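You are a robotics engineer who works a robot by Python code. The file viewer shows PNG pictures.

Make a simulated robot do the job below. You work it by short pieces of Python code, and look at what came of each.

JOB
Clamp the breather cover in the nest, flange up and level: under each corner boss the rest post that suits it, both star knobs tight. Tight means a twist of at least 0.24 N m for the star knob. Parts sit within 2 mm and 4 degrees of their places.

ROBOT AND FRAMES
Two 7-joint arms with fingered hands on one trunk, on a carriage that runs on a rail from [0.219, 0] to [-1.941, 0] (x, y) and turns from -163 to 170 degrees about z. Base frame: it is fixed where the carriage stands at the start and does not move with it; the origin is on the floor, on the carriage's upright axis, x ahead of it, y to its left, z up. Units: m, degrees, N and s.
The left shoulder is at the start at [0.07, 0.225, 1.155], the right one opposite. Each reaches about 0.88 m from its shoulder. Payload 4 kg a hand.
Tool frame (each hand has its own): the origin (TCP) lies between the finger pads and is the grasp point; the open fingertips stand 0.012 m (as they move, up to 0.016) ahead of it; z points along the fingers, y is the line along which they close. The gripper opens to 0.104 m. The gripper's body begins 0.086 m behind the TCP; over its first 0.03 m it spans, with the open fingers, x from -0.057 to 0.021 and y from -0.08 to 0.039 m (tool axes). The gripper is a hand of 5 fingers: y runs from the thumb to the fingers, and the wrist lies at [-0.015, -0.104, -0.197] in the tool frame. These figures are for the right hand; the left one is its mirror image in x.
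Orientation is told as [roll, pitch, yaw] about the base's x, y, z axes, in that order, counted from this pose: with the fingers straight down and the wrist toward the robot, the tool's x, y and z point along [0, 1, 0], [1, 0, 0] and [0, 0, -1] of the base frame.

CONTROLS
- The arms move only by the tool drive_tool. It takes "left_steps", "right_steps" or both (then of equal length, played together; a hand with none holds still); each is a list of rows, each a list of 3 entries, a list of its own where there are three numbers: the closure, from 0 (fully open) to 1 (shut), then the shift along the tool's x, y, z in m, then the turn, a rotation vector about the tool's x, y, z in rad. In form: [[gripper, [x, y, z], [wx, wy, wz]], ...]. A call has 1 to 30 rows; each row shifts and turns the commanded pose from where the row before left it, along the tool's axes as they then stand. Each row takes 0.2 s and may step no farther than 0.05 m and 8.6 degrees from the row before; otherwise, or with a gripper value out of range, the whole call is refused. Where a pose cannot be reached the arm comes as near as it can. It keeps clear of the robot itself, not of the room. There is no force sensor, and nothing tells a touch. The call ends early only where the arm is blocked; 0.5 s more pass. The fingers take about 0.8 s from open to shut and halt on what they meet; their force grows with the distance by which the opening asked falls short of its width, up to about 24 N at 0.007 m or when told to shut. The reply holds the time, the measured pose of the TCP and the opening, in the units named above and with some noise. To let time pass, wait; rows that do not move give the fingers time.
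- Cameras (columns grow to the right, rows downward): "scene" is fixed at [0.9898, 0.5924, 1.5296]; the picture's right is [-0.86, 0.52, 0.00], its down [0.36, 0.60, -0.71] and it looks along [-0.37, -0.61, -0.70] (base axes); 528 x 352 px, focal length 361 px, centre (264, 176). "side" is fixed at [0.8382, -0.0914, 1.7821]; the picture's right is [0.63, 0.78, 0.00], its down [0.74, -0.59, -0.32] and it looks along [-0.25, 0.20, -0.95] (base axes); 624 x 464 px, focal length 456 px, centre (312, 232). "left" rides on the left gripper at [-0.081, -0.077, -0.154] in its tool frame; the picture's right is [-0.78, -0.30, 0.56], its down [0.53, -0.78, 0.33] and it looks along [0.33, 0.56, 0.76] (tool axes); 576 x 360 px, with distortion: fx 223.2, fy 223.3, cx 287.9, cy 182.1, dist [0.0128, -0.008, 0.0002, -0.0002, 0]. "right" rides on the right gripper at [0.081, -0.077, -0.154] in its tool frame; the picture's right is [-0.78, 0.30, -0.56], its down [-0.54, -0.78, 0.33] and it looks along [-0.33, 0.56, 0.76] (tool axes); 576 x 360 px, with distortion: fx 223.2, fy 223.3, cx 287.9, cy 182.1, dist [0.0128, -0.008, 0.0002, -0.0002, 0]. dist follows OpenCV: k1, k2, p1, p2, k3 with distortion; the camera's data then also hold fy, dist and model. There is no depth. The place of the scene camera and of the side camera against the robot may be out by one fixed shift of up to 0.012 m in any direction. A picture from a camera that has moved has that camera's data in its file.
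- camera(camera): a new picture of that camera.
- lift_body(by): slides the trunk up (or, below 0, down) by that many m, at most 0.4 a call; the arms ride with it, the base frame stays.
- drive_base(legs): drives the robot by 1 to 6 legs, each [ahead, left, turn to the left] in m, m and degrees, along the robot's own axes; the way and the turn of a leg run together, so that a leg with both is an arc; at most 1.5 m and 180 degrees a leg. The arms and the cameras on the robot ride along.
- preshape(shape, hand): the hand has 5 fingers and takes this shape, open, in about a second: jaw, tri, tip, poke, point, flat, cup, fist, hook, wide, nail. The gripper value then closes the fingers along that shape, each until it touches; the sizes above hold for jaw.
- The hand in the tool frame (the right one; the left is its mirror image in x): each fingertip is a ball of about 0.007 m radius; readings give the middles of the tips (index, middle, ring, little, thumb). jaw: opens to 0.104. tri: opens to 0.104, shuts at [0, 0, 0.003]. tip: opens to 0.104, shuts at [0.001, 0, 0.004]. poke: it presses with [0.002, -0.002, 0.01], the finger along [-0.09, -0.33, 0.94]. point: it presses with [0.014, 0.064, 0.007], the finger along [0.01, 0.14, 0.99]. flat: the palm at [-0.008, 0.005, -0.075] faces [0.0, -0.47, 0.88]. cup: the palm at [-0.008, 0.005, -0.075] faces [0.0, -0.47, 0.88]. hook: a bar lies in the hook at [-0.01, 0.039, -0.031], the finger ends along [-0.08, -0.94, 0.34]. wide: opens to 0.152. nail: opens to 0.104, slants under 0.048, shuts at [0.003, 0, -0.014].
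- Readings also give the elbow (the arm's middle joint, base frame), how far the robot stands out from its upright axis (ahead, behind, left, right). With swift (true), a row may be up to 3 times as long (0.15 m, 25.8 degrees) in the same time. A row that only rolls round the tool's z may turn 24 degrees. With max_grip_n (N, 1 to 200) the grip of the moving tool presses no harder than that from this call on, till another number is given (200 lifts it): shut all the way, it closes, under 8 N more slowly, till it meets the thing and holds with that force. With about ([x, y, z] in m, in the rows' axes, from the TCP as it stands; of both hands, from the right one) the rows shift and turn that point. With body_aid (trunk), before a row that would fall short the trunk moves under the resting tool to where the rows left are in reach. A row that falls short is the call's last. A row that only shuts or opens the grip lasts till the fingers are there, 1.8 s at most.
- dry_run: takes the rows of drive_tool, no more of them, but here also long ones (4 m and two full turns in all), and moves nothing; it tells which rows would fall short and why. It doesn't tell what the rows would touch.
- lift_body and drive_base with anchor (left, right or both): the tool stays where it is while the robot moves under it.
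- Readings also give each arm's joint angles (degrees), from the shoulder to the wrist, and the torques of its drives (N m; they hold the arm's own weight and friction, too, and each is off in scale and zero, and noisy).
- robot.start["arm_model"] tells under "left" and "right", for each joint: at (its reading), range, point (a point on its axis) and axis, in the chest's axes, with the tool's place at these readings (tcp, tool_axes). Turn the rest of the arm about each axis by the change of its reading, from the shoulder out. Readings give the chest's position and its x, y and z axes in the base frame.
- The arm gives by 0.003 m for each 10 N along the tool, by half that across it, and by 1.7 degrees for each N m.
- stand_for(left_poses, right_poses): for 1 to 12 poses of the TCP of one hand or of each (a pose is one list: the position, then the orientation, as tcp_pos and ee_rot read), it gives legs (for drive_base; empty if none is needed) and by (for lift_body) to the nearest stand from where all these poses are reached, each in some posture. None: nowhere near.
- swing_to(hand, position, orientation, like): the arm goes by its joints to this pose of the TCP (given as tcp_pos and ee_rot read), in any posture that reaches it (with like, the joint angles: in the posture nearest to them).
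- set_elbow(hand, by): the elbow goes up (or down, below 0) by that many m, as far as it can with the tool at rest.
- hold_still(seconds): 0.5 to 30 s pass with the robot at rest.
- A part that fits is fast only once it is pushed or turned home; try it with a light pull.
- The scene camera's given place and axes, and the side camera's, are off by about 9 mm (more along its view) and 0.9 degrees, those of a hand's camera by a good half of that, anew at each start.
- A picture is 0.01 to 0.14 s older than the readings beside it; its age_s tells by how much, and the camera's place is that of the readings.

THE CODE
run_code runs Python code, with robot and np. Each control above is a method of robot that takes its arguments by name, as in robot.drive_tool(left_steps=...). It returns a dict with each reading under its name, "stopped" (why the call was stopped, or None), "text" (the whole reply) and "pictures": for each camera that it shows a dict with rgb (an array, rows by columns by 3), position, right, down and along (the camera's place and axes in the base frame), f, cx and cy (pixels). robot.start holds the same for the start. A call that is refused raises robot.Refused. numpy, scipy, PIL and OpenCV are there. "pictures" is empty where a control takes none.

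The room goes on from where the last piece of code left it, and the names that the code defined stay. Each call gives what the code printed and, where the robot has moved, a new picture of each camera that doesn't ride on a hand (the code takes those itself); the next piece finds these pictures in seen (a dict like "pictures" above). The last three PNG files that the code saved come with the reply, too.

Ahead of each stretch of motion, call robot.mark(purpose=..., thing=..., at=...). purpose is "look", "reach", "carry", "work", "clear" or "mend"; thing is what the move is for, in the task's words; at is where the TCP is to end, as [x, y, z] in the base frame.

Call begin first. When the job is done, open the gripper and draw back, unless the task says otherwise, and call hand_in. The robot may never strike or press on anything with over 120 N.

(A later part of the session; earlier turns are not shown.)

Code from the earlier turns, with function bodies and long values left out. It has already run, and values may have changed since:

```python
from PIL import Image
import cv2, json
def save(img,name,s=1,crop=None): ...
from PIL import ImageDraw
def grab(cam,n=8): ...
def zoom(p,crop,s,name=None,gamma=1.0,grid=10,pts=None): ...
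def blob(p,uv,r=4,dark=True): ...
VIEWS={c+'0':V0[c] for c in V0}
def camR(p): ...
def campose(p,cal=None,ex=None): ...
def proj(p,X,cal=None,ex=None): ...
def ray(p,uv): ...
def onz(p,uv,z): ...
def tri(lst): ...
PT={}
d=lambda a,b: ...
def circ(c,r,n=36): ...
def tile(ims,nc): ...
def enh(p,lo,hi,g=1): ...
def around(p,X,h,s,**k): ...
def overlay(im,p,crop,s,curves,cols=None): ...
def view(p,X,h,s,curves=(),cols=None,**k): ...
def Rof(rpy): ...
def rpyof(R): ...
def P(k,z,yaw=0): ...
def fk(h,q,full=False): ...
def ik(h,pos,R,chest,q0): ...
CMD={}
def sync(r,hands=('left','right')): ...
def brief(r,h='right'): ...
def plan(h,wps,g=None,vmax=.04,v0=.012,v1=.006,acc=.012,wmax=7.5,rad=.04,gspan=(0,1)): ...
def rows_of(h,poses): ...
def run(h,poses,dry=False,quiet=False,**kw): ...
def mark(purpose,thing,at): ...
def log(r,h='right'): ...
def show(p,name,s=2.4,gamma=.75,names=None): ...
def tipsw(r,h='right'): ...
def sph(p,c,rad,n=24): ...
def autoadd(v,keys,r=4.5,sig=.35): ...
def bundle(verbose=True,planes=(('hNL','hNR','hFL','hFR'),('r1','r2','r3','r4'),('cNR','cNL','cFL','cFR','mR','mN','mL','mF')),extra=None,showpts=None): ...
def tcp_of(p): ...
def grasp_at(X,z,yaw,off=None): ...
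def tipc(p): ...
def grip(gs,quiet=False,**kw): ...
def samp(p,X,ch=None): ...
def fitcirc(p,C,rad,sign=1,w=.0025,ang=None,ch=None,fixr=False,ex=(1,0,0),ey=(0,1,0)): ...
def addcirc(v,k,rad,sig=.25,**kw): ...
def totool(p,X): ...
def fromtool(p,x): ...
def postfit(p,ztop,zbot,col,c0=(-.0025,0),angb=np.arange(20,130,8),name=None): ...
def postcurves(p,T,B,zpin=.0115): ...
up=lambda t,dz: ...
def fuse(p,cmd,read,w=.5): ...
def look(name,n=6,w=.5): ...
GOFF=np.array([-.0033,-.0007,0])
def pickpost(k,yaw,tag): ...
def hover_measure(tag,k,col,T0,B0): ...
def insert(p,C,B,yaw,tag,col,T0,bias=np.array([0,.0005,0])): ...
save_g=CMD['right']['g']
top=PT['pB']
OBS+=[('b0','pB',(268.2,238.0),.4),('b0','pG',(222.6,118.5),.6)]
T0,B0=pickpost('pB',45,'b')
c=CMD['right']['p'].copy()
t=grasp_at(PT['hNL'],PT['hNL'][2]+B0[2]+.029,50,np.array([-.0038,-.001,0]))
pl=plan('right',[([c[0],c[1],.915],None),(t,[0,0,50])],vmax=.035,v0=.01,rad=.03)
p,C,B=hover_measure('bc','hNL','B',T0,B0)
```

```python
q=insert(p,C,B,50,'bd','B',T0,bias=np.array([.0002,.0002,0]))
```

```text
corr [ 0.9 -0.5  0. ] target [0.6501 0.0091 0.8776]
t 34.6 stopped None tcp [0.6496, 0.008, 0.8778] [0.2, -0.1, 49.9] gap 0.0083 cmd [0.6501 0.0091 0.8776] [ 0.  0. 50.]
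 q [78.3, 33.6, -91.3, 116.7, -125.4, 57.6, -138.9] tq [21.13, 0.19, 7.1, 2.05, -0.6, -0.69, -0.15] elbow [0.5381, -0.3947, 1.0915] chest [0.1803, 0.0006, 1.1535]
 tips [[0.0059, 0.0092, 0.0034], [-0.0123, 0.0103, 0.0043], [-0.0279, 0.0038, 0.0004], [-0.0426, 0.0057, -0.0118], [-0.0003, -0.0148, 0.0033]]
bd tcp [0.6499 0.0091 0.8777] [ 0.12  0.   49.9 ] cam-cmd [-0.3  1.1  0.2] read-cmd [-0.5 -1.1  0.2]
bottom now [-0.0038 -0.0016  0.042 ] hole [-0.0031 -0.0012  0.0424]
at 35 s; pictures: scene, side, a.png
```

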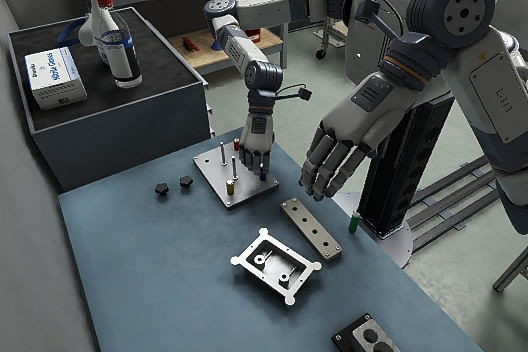

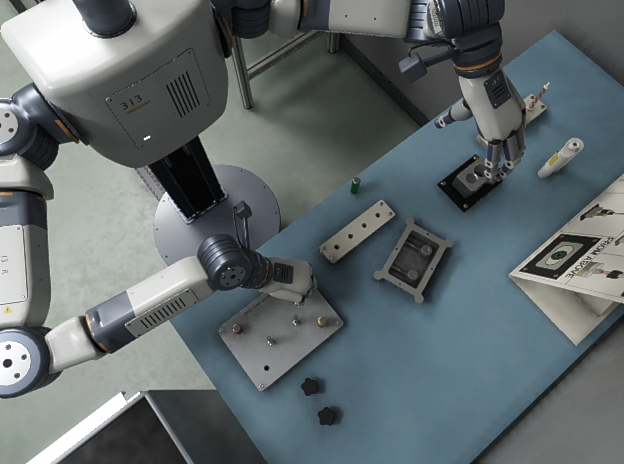

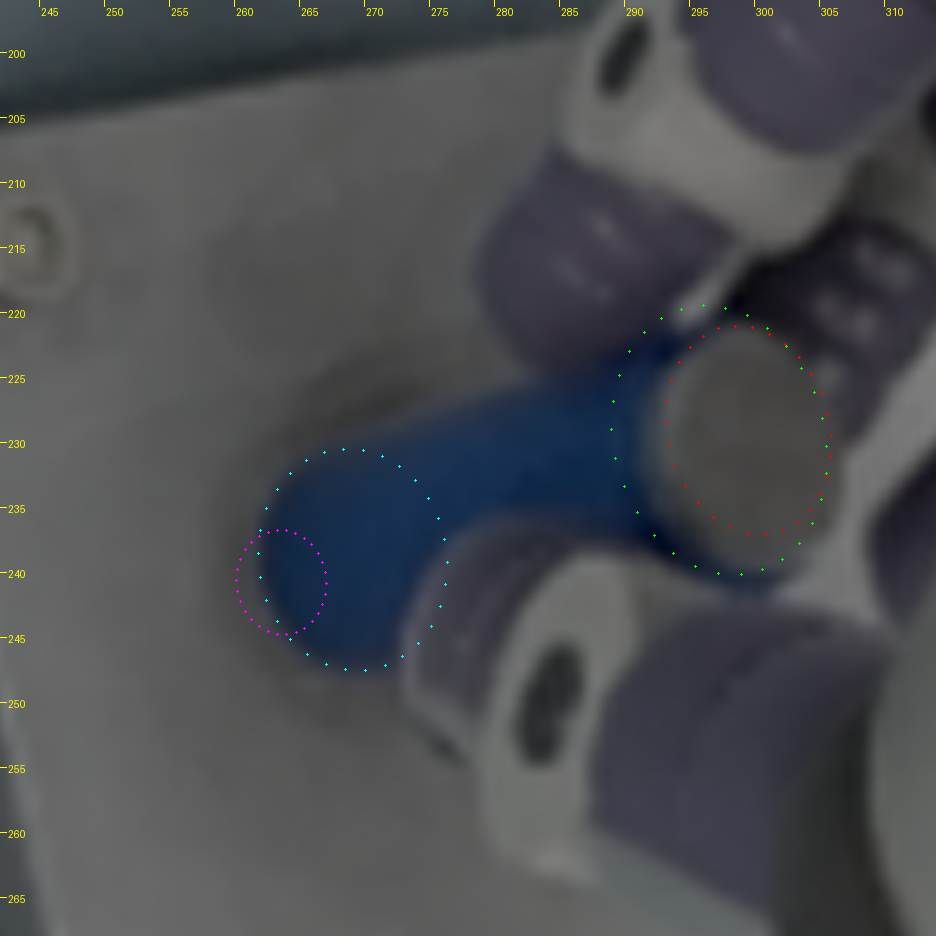

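```python
for k in ['r1','r2','r3','r4','hNL','hFR']: addcirc('bc',k,.0056,.4,w=.003)
c=CMD['right']['p'].copy()
mark('clear','blue rest post',up(c,.05))
t=grasp_at(PT['pG'],.932,45)
grip([.66],quiet=True)
pl=plan('right',[([c[0],c[1],.942],None),([t[0]+.01,t[1]-.025,.945],[0,0,45]),(t,None)],g=.6,vmax=.045,v0=.01,rad=.03)
mark('reach','green rest post',[t[0],t[1],.881])
r=run('right',pl)
p=look('g0'); show(p,'a.png',names=[k for k in PT if k not in('pR','pY','pB')])
top=PT['pG']
view(p,top-[0,0,.02],26,16,[circ(top,.0065,24),circ(top-[0,0,.003],.0085,24),circ([top[0],top[1],.8305],.0082,24)],gamma=.6,grid=5).save('b.png')
```

```text
bc r1 d [-0.4 -1.   0. ] r 5.95 e 0.24
bc r2 d [-0.7 -1.   0. ] r 5.51 e 0.19
bc r3 d [-0.4 -1.1  0. ] r 5.67 e 0.16
bc r4 d [-0.2 -1.   0. ] r 5.73 e 0.21
bc hNL d [-0.1 -0.3  0. ] r 5.57 e 0.33
bc hFR d [-0.2 -0.4  0. ] r 5.21 e 0.29
t 38.5 stopped None tcp [0.5571, 0.2554, 0.933] [0.0, -0.2, 45.2] gap 0.0397 cmd [0.5583 0.257  0.932 ] [ 0.  0. 45.]
 q [85.1, -11.3, -89.9, 97.5, -128.6, 75.8, -112.5] tq [19.49, -1.31, 7.59, 0.74, -0.91, -0.48, -0.2] elbow [0.5782, -0.1407, 1.1196] chest [0.1811, 0.0005, 1.1498]
 tips [[0.0059, 0.0284, 0.0044], [-0.011, 0.027, 0.0041], [-0.0275, 0.0283, -0.0006], [-0.0423, 0.0307, -0.0119], [-0.0004, -0.0303, 0.0028]]
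g0 tcp [0.5579 0.2568 0.932 ] [ 4.000e-02 -1.800e-01  4.532e+01] cam-cmd [-0.3  1.1 -1.2] read-cmd [-1.2 -1.6  1. ]
at 39 s; pictures: scene, side, a.png, b.png
```

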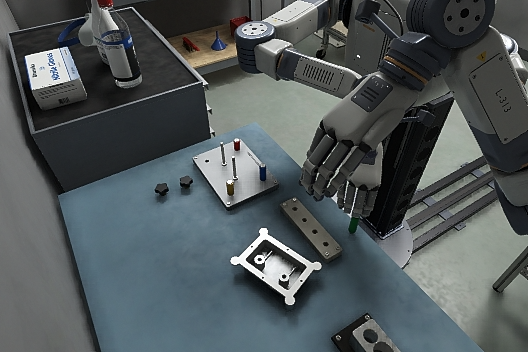

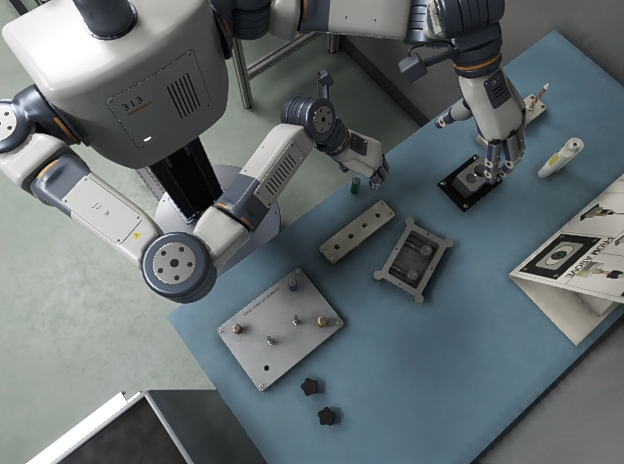

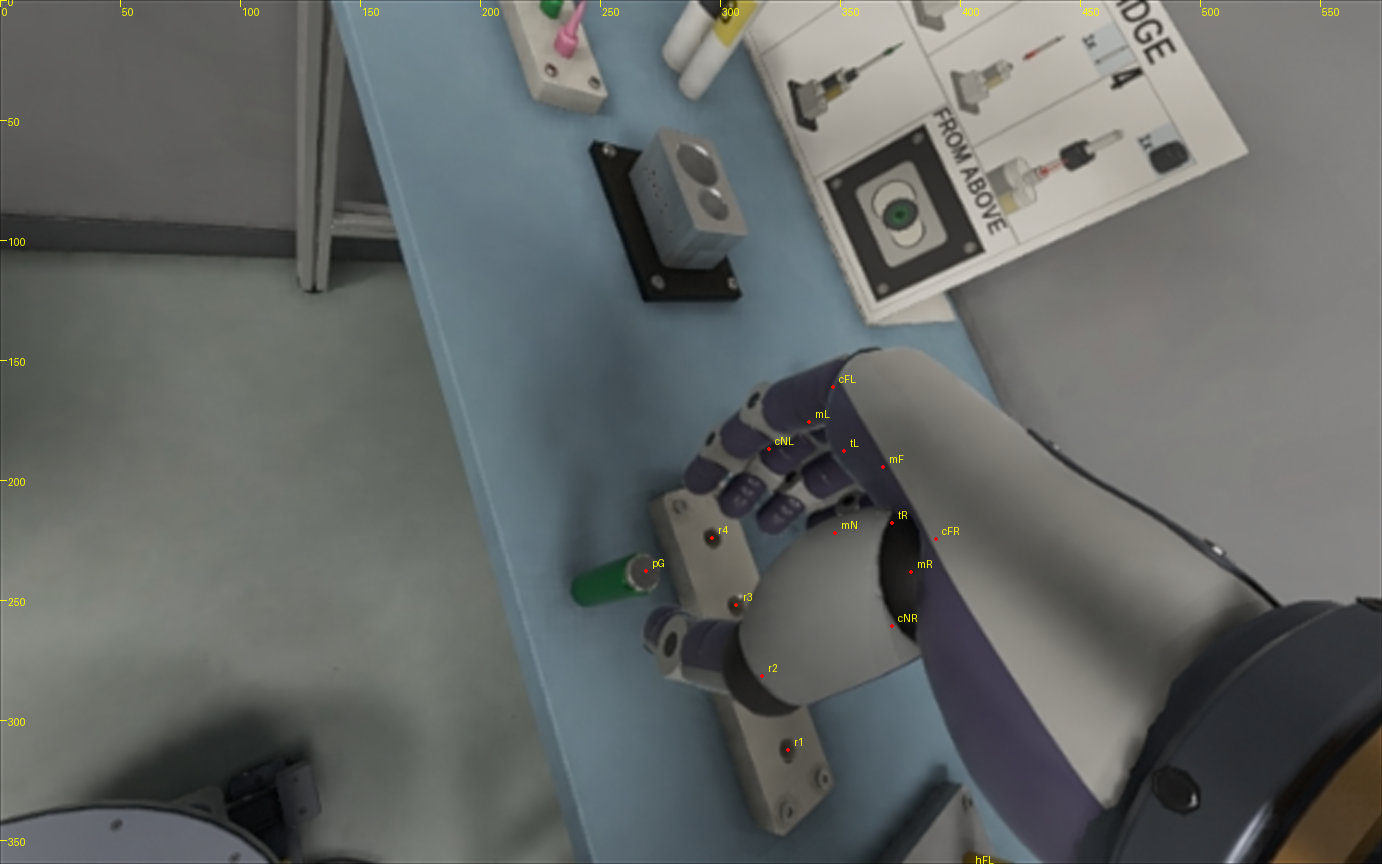

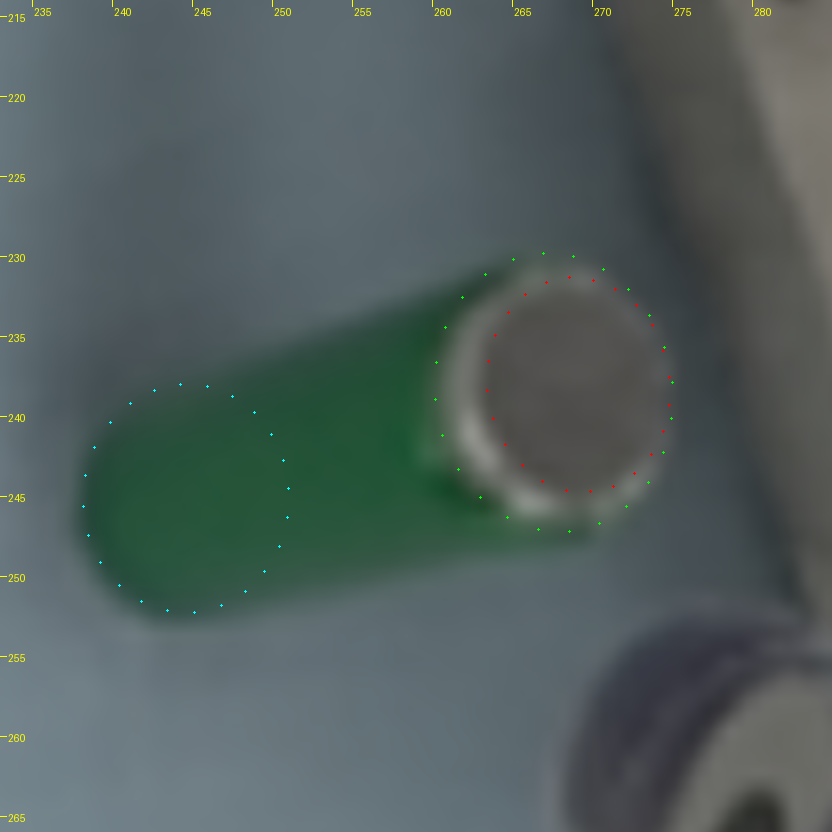

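```python
PT['pG']=onz(VIEWS['g0'],(268.6,238.3),PT['pG'][2]); print(PT['pG'])
GOFF=np.array([-.0033,-.001,0])
T0,B0=pickpost('pG',45,'g')
if np.linalg.norm(B0[:2]-GOFF[:2])<.002:
    r=grip([1.0],max_grip_n=7)
    p=look('gb'); print(postfit(p,T0[2],B0[2],'G',angb=np.arange(-70,50,8)))
    view(p,fromtool(p,[0,0,.02]),36,13,postcurves(p,T0,np.array([T0[0],T0[1],B0[2]])),gamma=.6,grid=5).save('b.png')
```

```text
[0.55931622 0.25409911 0.88935304]
ga tcp [0.5584 0.2574 0.8809] [ 3.000e-02 -1.600e-01  4.517e+01] cam-cmd [ 1.3  1.3 -0.6] read-cmd [ 1.5 -0.1  0.5]
top [-0.003  -0.0017 -0.0085] bottom [-0.0039 -0.0017  0.0504] 0.08231209128037494
t 41.6 stopped None tcp [0.5591, 0.2568, 0.8816] [0.0, -0.2, 45.2] gap 0.008 cmd [0.5577 0.2571 0.8809] [ 0.  0. 45.]
 q [79.2, -11.2, -94.3, 96.2, -134.9, 73.0, -111.7] tq [20.02, -2.31, 7.29, 1.88, -0.73, -0.38, -0.23] elbow [0.5727, -0.1385, 1.086] chest [0.1821, 0.0008, 1.1503]
 tips [[0.0059, 0.0071, 0.004], [-0.0117, 0.0105, 0.0046], [-0.0273, 0.0037, 0.0005], [-0.0429, 0.0059, -0.0124], [-0.0001, -0.015, 0.0031]]
gb tcp [0.5584 0.2573 0.881 ] [ 0.06 -0.15 45.17] cam-cmd [ 1.2  1.3 -0.3] read-cmd [ 1.4 -0.3  0.7]
(array([-0.00440287, -0.00273392,  0.05037248]), np.float64(0.07322344197966887))
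at 42 s; pictures: scene, side, a.png, b.png
```

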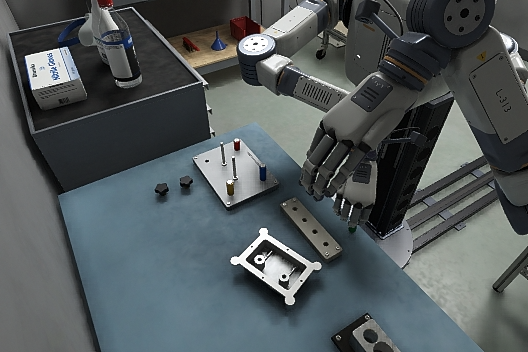

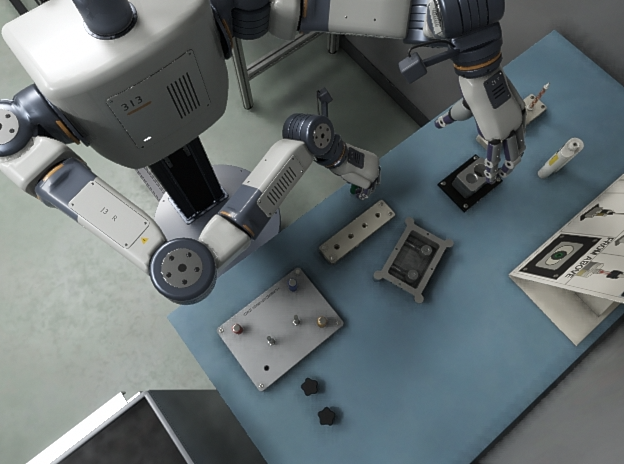

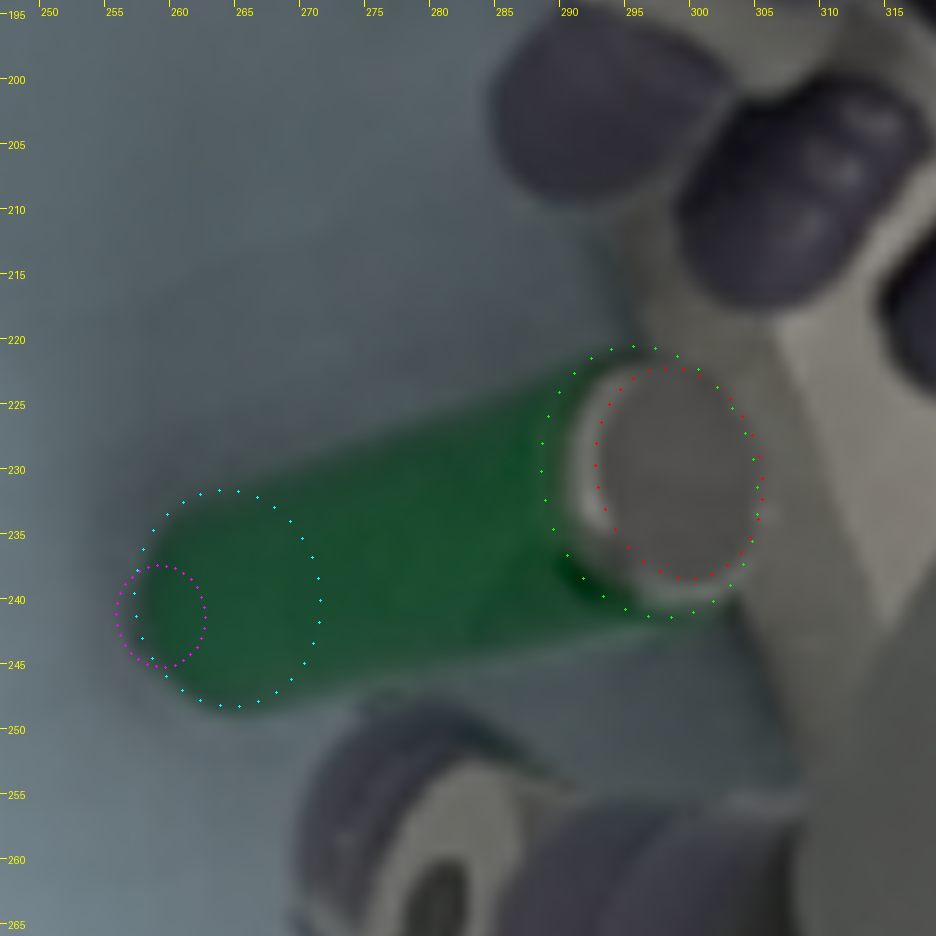

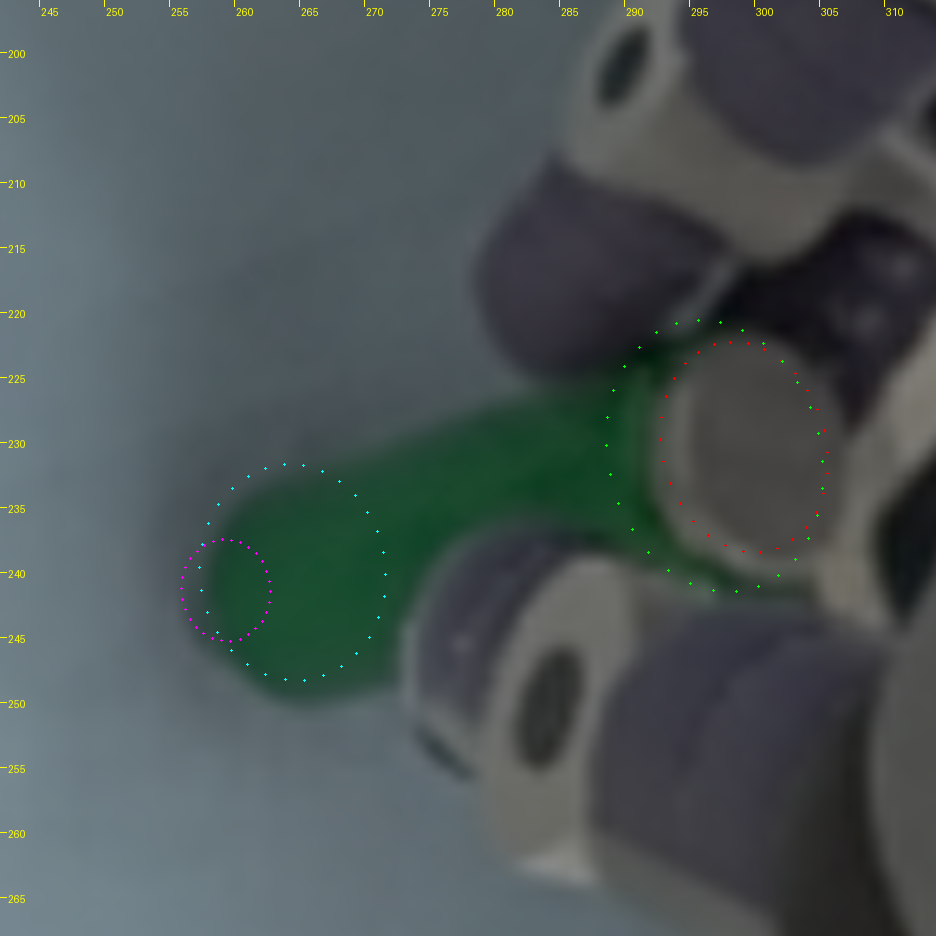

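```python
c=CMD['right']['p'].copy()
t=grasp_at(PT['hFR'],PT['hFR'][2]+B0[2]+.030,10,np.array([-.004,-.002,0])); mark('carry','green rest post',up(t,-.03))
pl=plan('right',[([c[0],c[1],.94],None),([.63,.11,.995],[0,0,32]),([t[0],t[1],.995],[0,0,10]),(t,None)],vmax=.045,v0=.01,rad=.04)
print(np.round([q[0] for q in pl],3))
r=run('right',pl)
p,C,B=hover_measure('gc','hFR','G',T0,B0); show(p,'b.png',names=[k for k in PT if k[0]!='p'])
```

```text
[[ 0.558  0.257  0.891]
 [ 0.558  0.257  0.912]
 [ 0.564  0.244  0.941]
 [ 0.582  0.208  0.958]
 [ 0.6    0.17   0.973]
 [ 0.619  0.132  0.986]
 [ 0.638  0.093  0.994]
 [ 0.658  0.054  0.995]
 [ 0.677  0.014  0.995]
 [ 0.696 -0.025  0.995]
 [ 0.716 -0.065  0.995]
 [ 0.735 -0.105  0.994]
 [ 0.748 -0.13   0.969]
 [ 0.749 -0.131  0.939]
 [ 0.749 -0.131  0.922]
 [ 0.749 -0.131  0.916]]
t 45.3 stopped None tcp [0.7491, -0.1324, 0.9157] [0.0, 0.0, 10.2] gap 0.0085 cmd [ 0.7486 -0.1315  0.9156] [ 0.  0. 10.]
 q [80.5, 45.1, -85.6, 111.7, -129.0, 70.7, -118.3] tq [22.87, 0.48, 7.79, 1.77, -0.72, -0.38, -0.27] elbow [0.5028, -0.4531, 1.113] chest [0.1805, -0.0003, 1.1551]
 tips [[0.0059, 0.0071, 0.004], [-0.0109, 0.0116, 0.0043], [-0.0273, 0.0037, 0.0005], [-0.0429, 0.0059, -0.0124], [0.0013, -0.0144, 0.0032]]
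gc tcp [ 0.7489 -0.132   0.9157] [ 0.11 -0.03 10.16] cam-cmd [ 0.6 -0.9  0.2] read-cmd [ 0.5 -0.9  0.1]
hole d [ 0.6 -0.   0. ] 5.34 0.13 hole tool [-0.0038 -0.0017  0.0804] post bottom [-0.0041 -0.0017  0.0504] 0.04
at 45 s; pictures: scene, side, a.png, b.png
```

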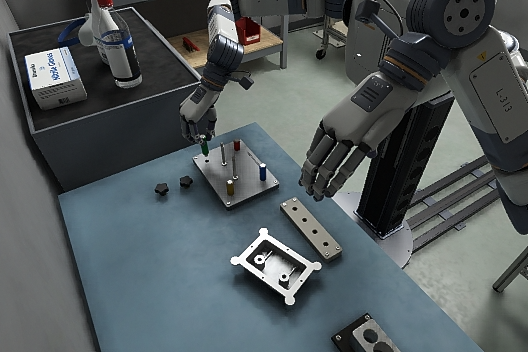

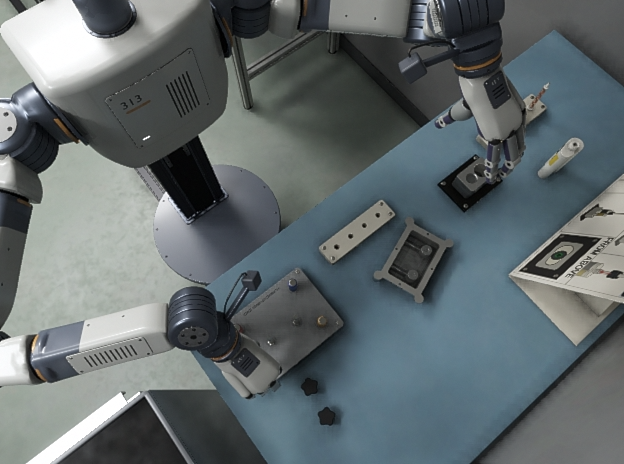

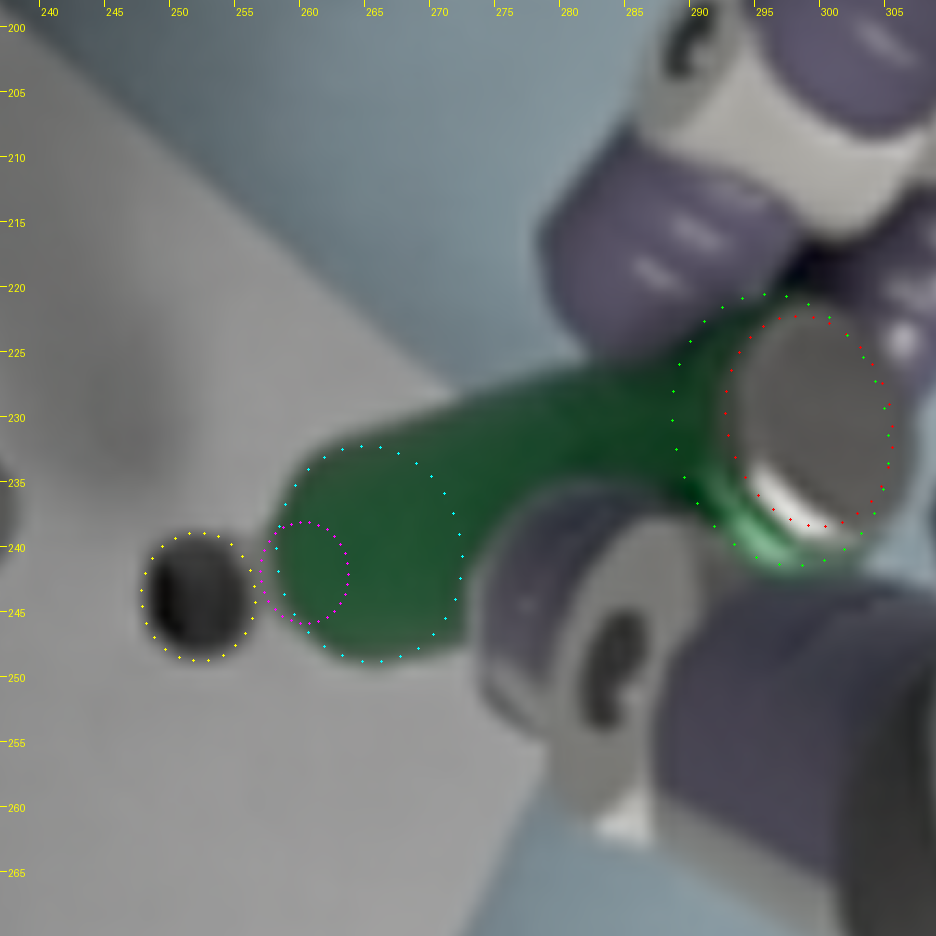

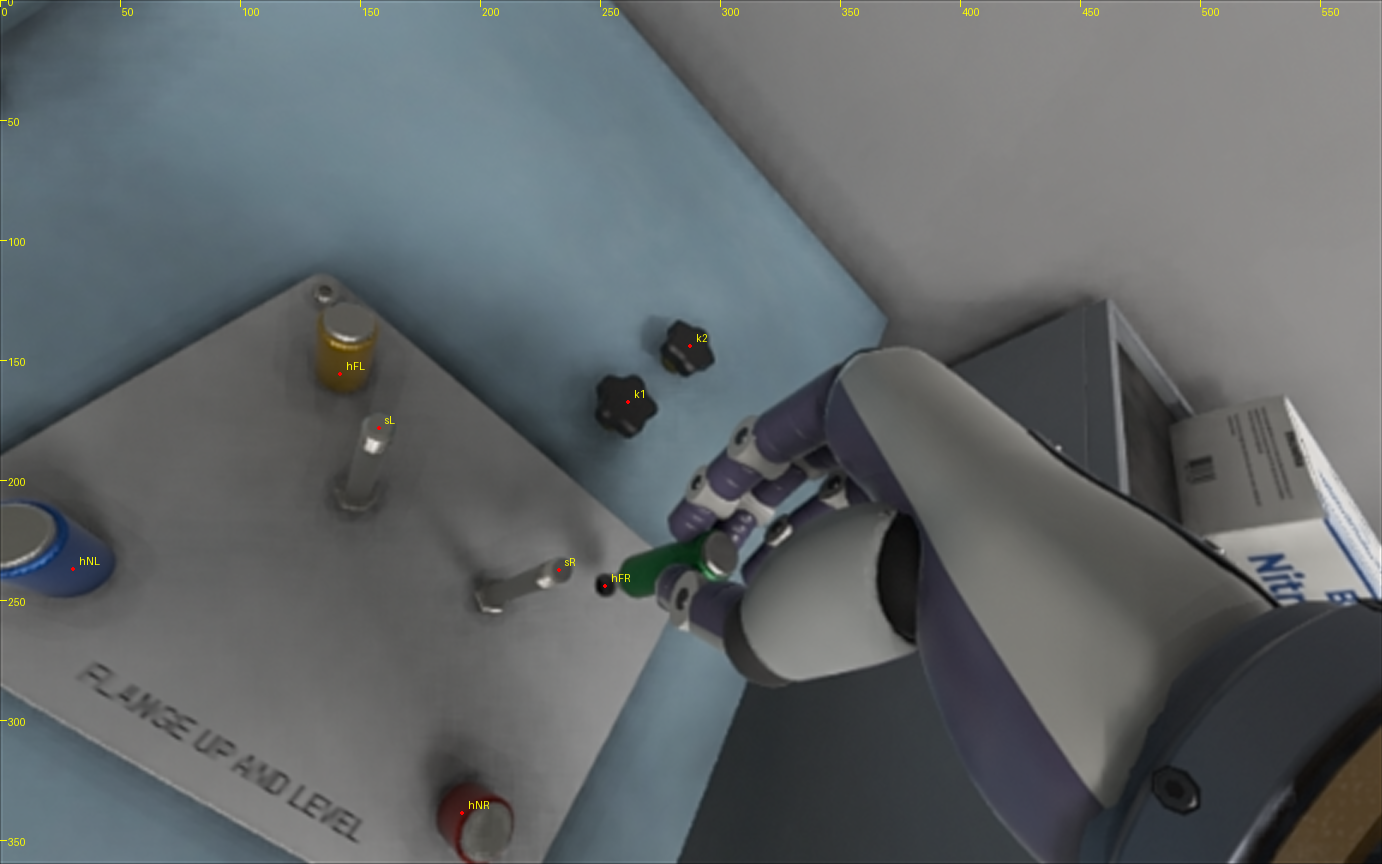

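```python
q=insert(p,C,B,10,'gd','G',T0,bias=np.array([.0003,.0002,0]))
ims=[]
for v in ('gc','gd','yc'):
    for k in ('sL','sR'):
        pp=VIEWS[v]; ims.append(view(pp,PT[k]-[0,0,.004],15,15,[circ(PT[k],.004,24),circ(PT[k]-[0,0,.01],.004,24)],gamma=.7,grid=5))
tile(ims,3).save('b.png')
ims=[view(q,PT[k]-[0,0,.006],20,16,[circ(PT[k],.016,24),circ(PT[k]-[0,0,.024],.007,24)],gamma=.45,grid=5) for k in ('k1','k2')]
tile(ims,2).save('c.png')
```

```text
corr [-0.2  0.1  0. ] target [ 0.7484 -0.1314  0.8859]
t 46.8 stopped None tcp [0.747, -0.1313, 0.8868] [0.0, 0.0, 10.2] gap 0.0099 cmd [ 0.7484 -0.1314  0.8859] [ 0.  0. 10.]
 q [77.6, 44.7, -87.0, 110.9, -132.7, 68.4, -117.0] tq [21.36, 0.83, 6.93, 1.88, -0.77, -0.52, -0.2] elbow [0.4999, -0.4495, 1.0997] chest [0.1805, -0.0004, 1.1551]
 tips [[0.0062, 0.0069, 0.0041], [-0.0109, 0.0116, 0.0043], [-0.0273, 0.0037, 0.0005], [-0.0429, 0.0059, -0.0124], [-0.0002, -0.015, 0.0027]]
gd tcp [ 0.7481 -0.131   0.8864] [ 0.1  -0.09 10.2 ] cam-cmd [0.2 1.9 0.8] read-cmd [-1.4  0.1  0.9]
bottom now [-0.0051 -0.0016  0.0504] hole [-0.0048 -0.0011  0.0511]
at 47 s; pictures: scene, side, a.png, b.png, c.png
```

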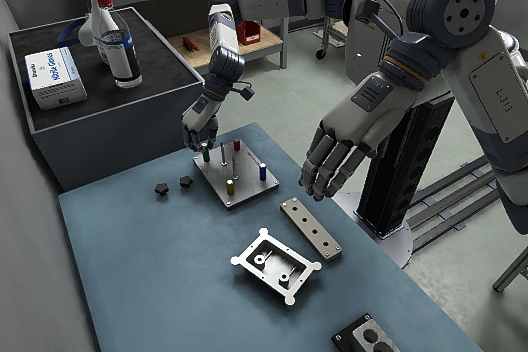

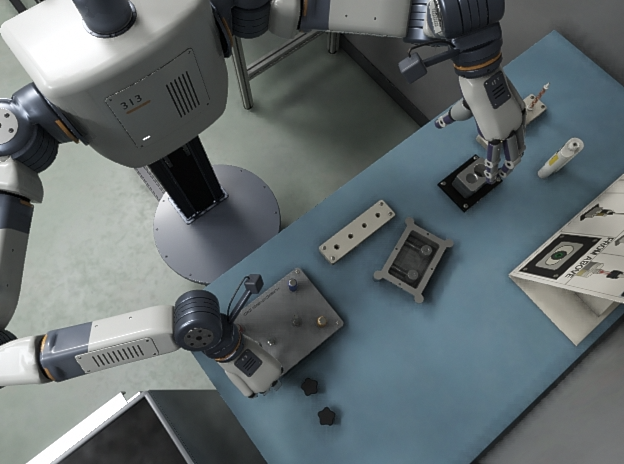

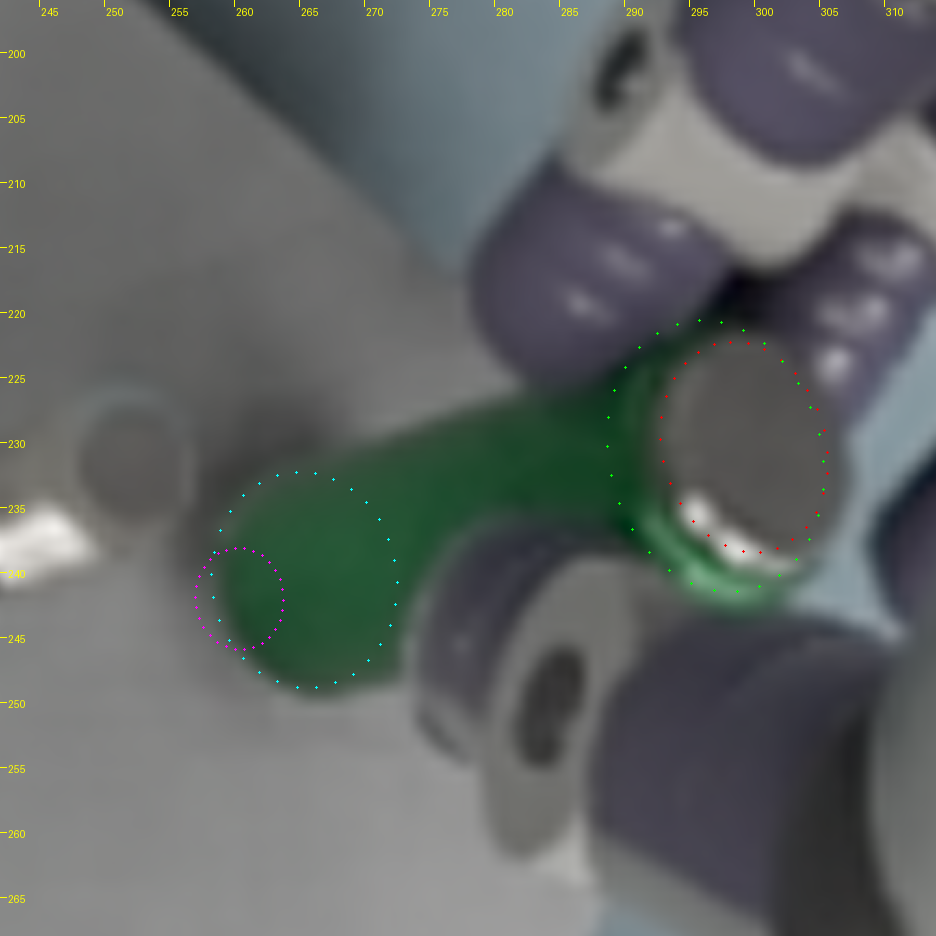

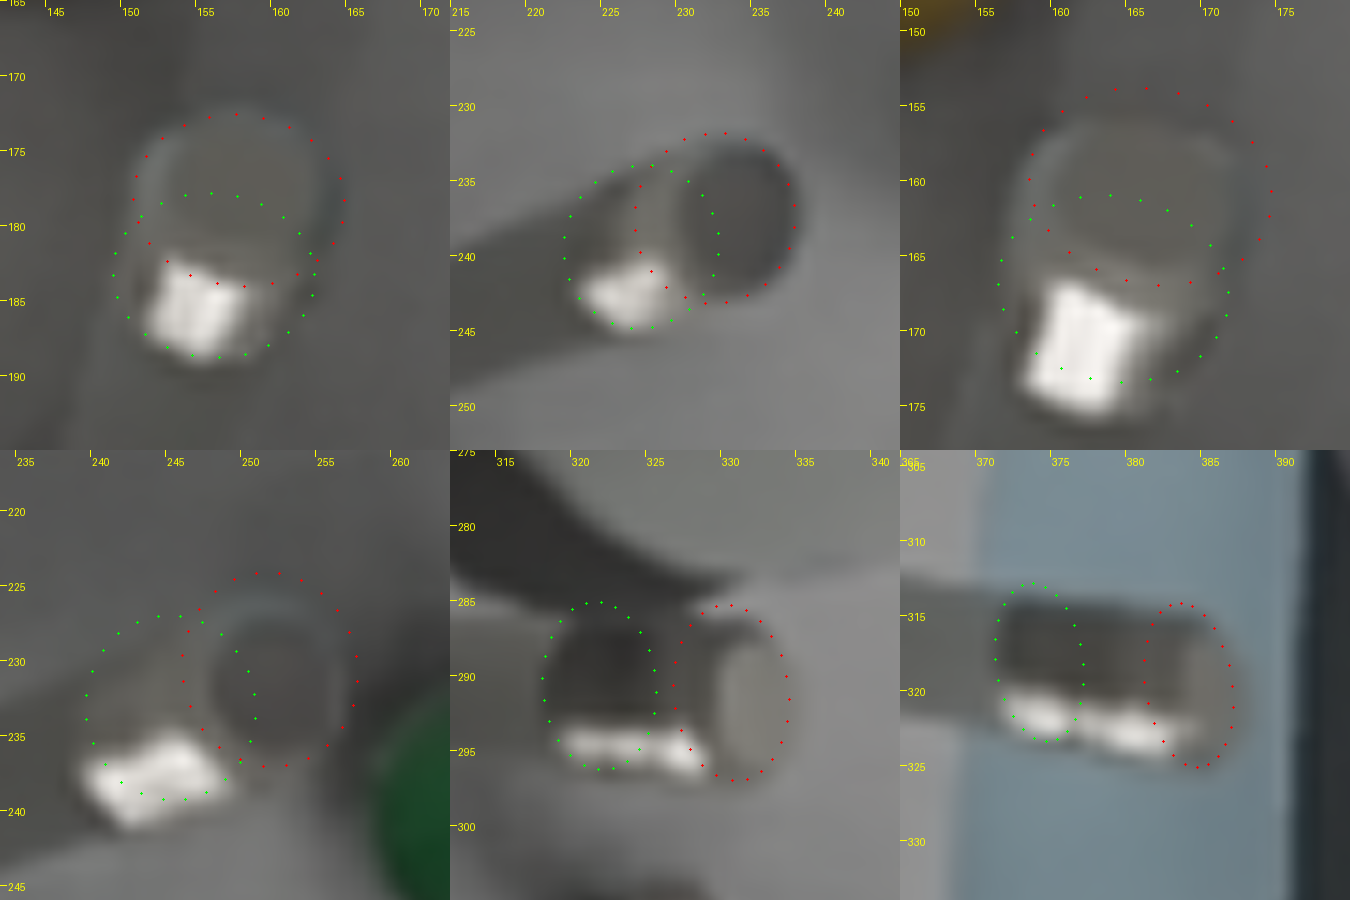

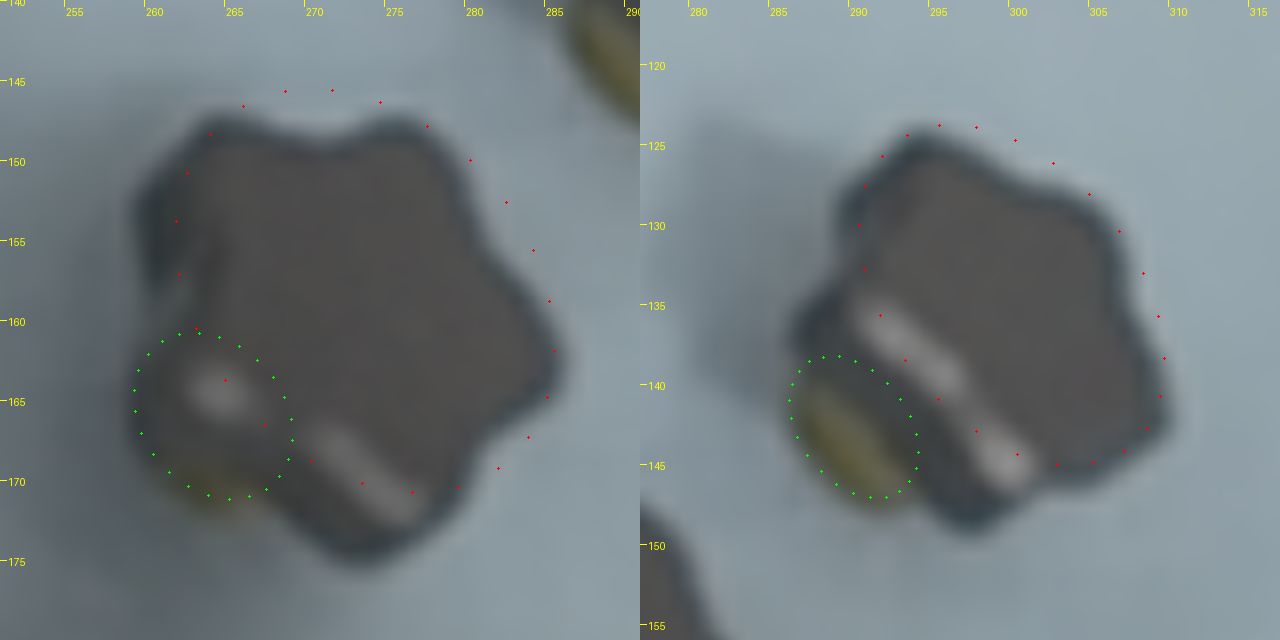

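```python
OBS[:]=[ob for ob in OBS if not(ob[1] in('sL','sR') and ob[0] in('left0','right0','side0','r5'))]
OBS+=[('gc','sL',(157.9,177.7),.4),('gc','sR',(233.9,237.5),.3),('gd','sL',(166.7,160.7),.5),('gd','sR',(252.2,231.7),.3),('yc','sL',(332.2,292.1),.3),('yc','sR',(385.7,320.5),.4),
      ('r5','sL',(206.3,97),.7),('r5','sR',(281.7,139.8),.7),('gd','k1',(274,158.8),.6),('gd','k2',(300.3,135),.6)]
addcirc('gc','hFR',.0054)
bundle(planes=(('hNL','hNR','hFL','hFR'),('r1','r2','r3','r4'),('cNR','cNL','cFL','cFR','mR','mN','mL','mF'),('sL','sR'),('k1','k2')),showpts=['hNR','hFR','hNL','hFL','sL','sR','tL','tR','cNL','cNR','cFL','cFR','k1','k2'])
def frame(ks):
    NL,NR,FL,FR=[PT[k] for k in ks]; c=(NL+NR+FL+FR)/4; ey=(NL+FL-NR-FR); ey[2]=0; ey/=np.linalg.norm(ey)
    ex=np.array([ey[1],-ey[0],0]); return c,np.array([ex,ey,[0,0,1]]).T
cc,Rc=frame(['cNL','cNR','cFL','cFR']); nc,Rn=frame(['hNL','hNR','hFL','hFR'])
print('cover',cc,np.degrees(np.arctan2(Rc[1,0],Rc[0,0])),'nest',nc,np.degrees(np.arctan2(Rn[1,0],Rn[0,0])))
CV={k:Rc.T@(PT[k]-cc) for k in ['cNL','cNR','cFL','cFR','mR','mN','mL','mF','tL','tR']}
for k in CV: print(k,np.round(CV[k]*1000,1))
for k in ['sL','sR','hNL','hNR','hFL','hFR']: print(k,np.round(Rn.T@(PT[k]-nc)*1000,1))
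def rect(p,c,R,hx,hy,s=6,gamma=.6):
    xs=np.arange(-hx*s,hx*s)/s/1000; ys=np.arange(-hy*s,hy*s)/s/1000
    X,Y=np.meshgrid(-xs,-ys,indexing='ij'); W=c+X[...,None]*R[:,0]+Y[...,None]*R[:,1]
    uv=proj(p,W.reshape(-1,3)).reshape(*X.shape,2).astype(np.float32)-.5
    im=cv2.remap((255*(p['f32']/255)**gamma).astype(np.float32),uv[...,0],uv[...,1],cv2.INTER_CUBIC)
    im=Image.fromarray(np.clip(im,0,255).astype(np.uint8)); d=ImageDraw.Draw(im)
    for x in range(-int(hx/10)*10,int(hx)+1,10):
        for y in range(-int(hy/10)*10,int(hy)+1,10):
            u,v=(hy-y)*s,(hx-x)*s; d.ellipse([u-1,v-1,u+1,v+1],fill='red' if x and y else 'yellow')
    return im
rect(VIEWS['r7'],cc,Rc,75,95,7).save('a.png')
pb=VIEWS['bc']
def line(a,b,n=30): return np.array([cc+Rc@(np.array(a)+(np.array(b)-np.array(a))*f)/1000 for f in np.linspace(0,1,n)])
view(enh(pb,10,160,.7),cc-[0,0,.015],60,10,[line((-46,-60,0),(-46,60,0)),line((-46,-60,-4),(-46,60,-4)),line((-38,-60,-31),(-38,60,-31)),line((-34,-60,-31),(-34,60,-31))]).save('b.png')
```

```text
gc hFR d [ 0.6 -0.   0. ] r 5.34 e 0.13
cost 45.5 288
scene [-8.5  2.6 15.4] [-0.5  -0.1   0.59]
side [-2.  -4.2 -5.2] [ 0.15  0.07 -0.18]
left [-0.9  2.3 -0.4] [-0.06 -0.12  0.14]
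right [-3.2 -4.5 -0.8] [-0.03  0.03 -0.15]
 ex left0 [-0.4  0.2  0.1] [ 0.02  0.01 -0.  ]
 ex right0 [-0.2 -0.1  0.2] [-0.03 -0.    0.03]
 ex left1 [ 0.3 -0.1 -0.1] [-0.01 -0.01  0.  ]
 ex right1 [ 0.6 -0.  -0.1] [-0.   -0.04 -0.01]
 ex r2 [ 0.1 -0.3  0. ] [-0.02 -0.01  0.01]
 ex r3 [-0.2  0.2 -0.2] [0.02 0.02 0.  ]
 ex r5 [-0.   0.  -0.4] [ 0.02  0.03 -0.02]
 ex r6 [0.1 0.3 0.1] [ 0.02 -0.01  0.03]
 ex r7 [ 0.2 -0.2  0.3] [-0.03 -0.03 -0.05]
 ex yc [0.  0.  0.3] [ 0.01 -0.01  0.  ]
 ex b0 [-0.2 -0.2 -0.3] [-0.06  0.07 -0.01]
 ex bc [0.  0.1 0.2] [ 0.03 -0.01  0.  ]
 ex gc [-0.3 -0.  -0.3] [-0.    0.03 -0.02]
 ex gd [0.2 0.1 0.4] [-0.   -0.03  0.03]
cFL [0.7864 0.3284 0.8513] [1.  0.8 0.9]
cFR [0.8351 0.1945 0.8513] [0.8 0.6 0.9]
cNL [0.6961 0.2954 0.8513] [0.8 0.7 0.9]
cNR [0.7447 0.1615 0.8513] [0.7 0.6 0.9]
hFL [0.7477 0.0065 0.835 ] [0.6 0.5 0.9]
hFR [ 0.7475 -0.136   0.835 ] [0.6 0.5 0.9]
hNL [0.6517 0.0063 0.835 ] [0.5 0.4 0.9]
hNR [ 0.6516 -0.1359  0.835 ] [0.5 0.6 0.9]
k1 [ 0.8291 -0.0899  0.8427] [0.8 0.7 1.1]
k2 [ 0.8918 -0.0984  0.8427] [0.8 0.7 1.1]
sL [ 0.7135 -0.0325  0.913 ] [0.5 0.5 0.9]
sR [ 0.7135 -0.0965  0.913 ] [0.5 0.5 0.9]
tL [0.768  0.2797 0.852 ] [0.9 0.7 1.2]
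tR [0.7897 0.2197 0.8515] [0.9 0.6 1.2]
r2 {'k2': [-0.2, -1.5]}
tips {0: [-0.2, -0.8], 2: [-0.4, 0.7], 5: [-0.8, 0.7]}
cover [0.76557066 0.24494802 0.85128062] 19.950022073643563 nest [ 0.69962465 -0.06477802  0.83497253] -0.04805225444750472
cNL [-48.1  71.1   0. ]
cNR [-48.1 -71.3  -0. ]
cFL [48.1 71.4  0. ]
cFR [ 48.1 -71.2  -0. ]
mR [  0.3 -65.3   0. ]
mN [-42.5  -0.1   0. ]
mL [ 0.3 65.1  0. ]
mF [43.  -0.2  0. ]
tL [14.1 31.8  0.7]
tR [ 14.1 -31.9   0.2]
sL [13.9 32.3 78. ]
sR [ 13.9 -31.7  78. ]
hNL [-48.  71.  -0.]
hNR [-48.  -71.2   0. ]
hFL [48.  71.3  0. ]
hFR [ 48.  -71.1  -0. ]
at 47 s; pictures: a.png, b.png
```

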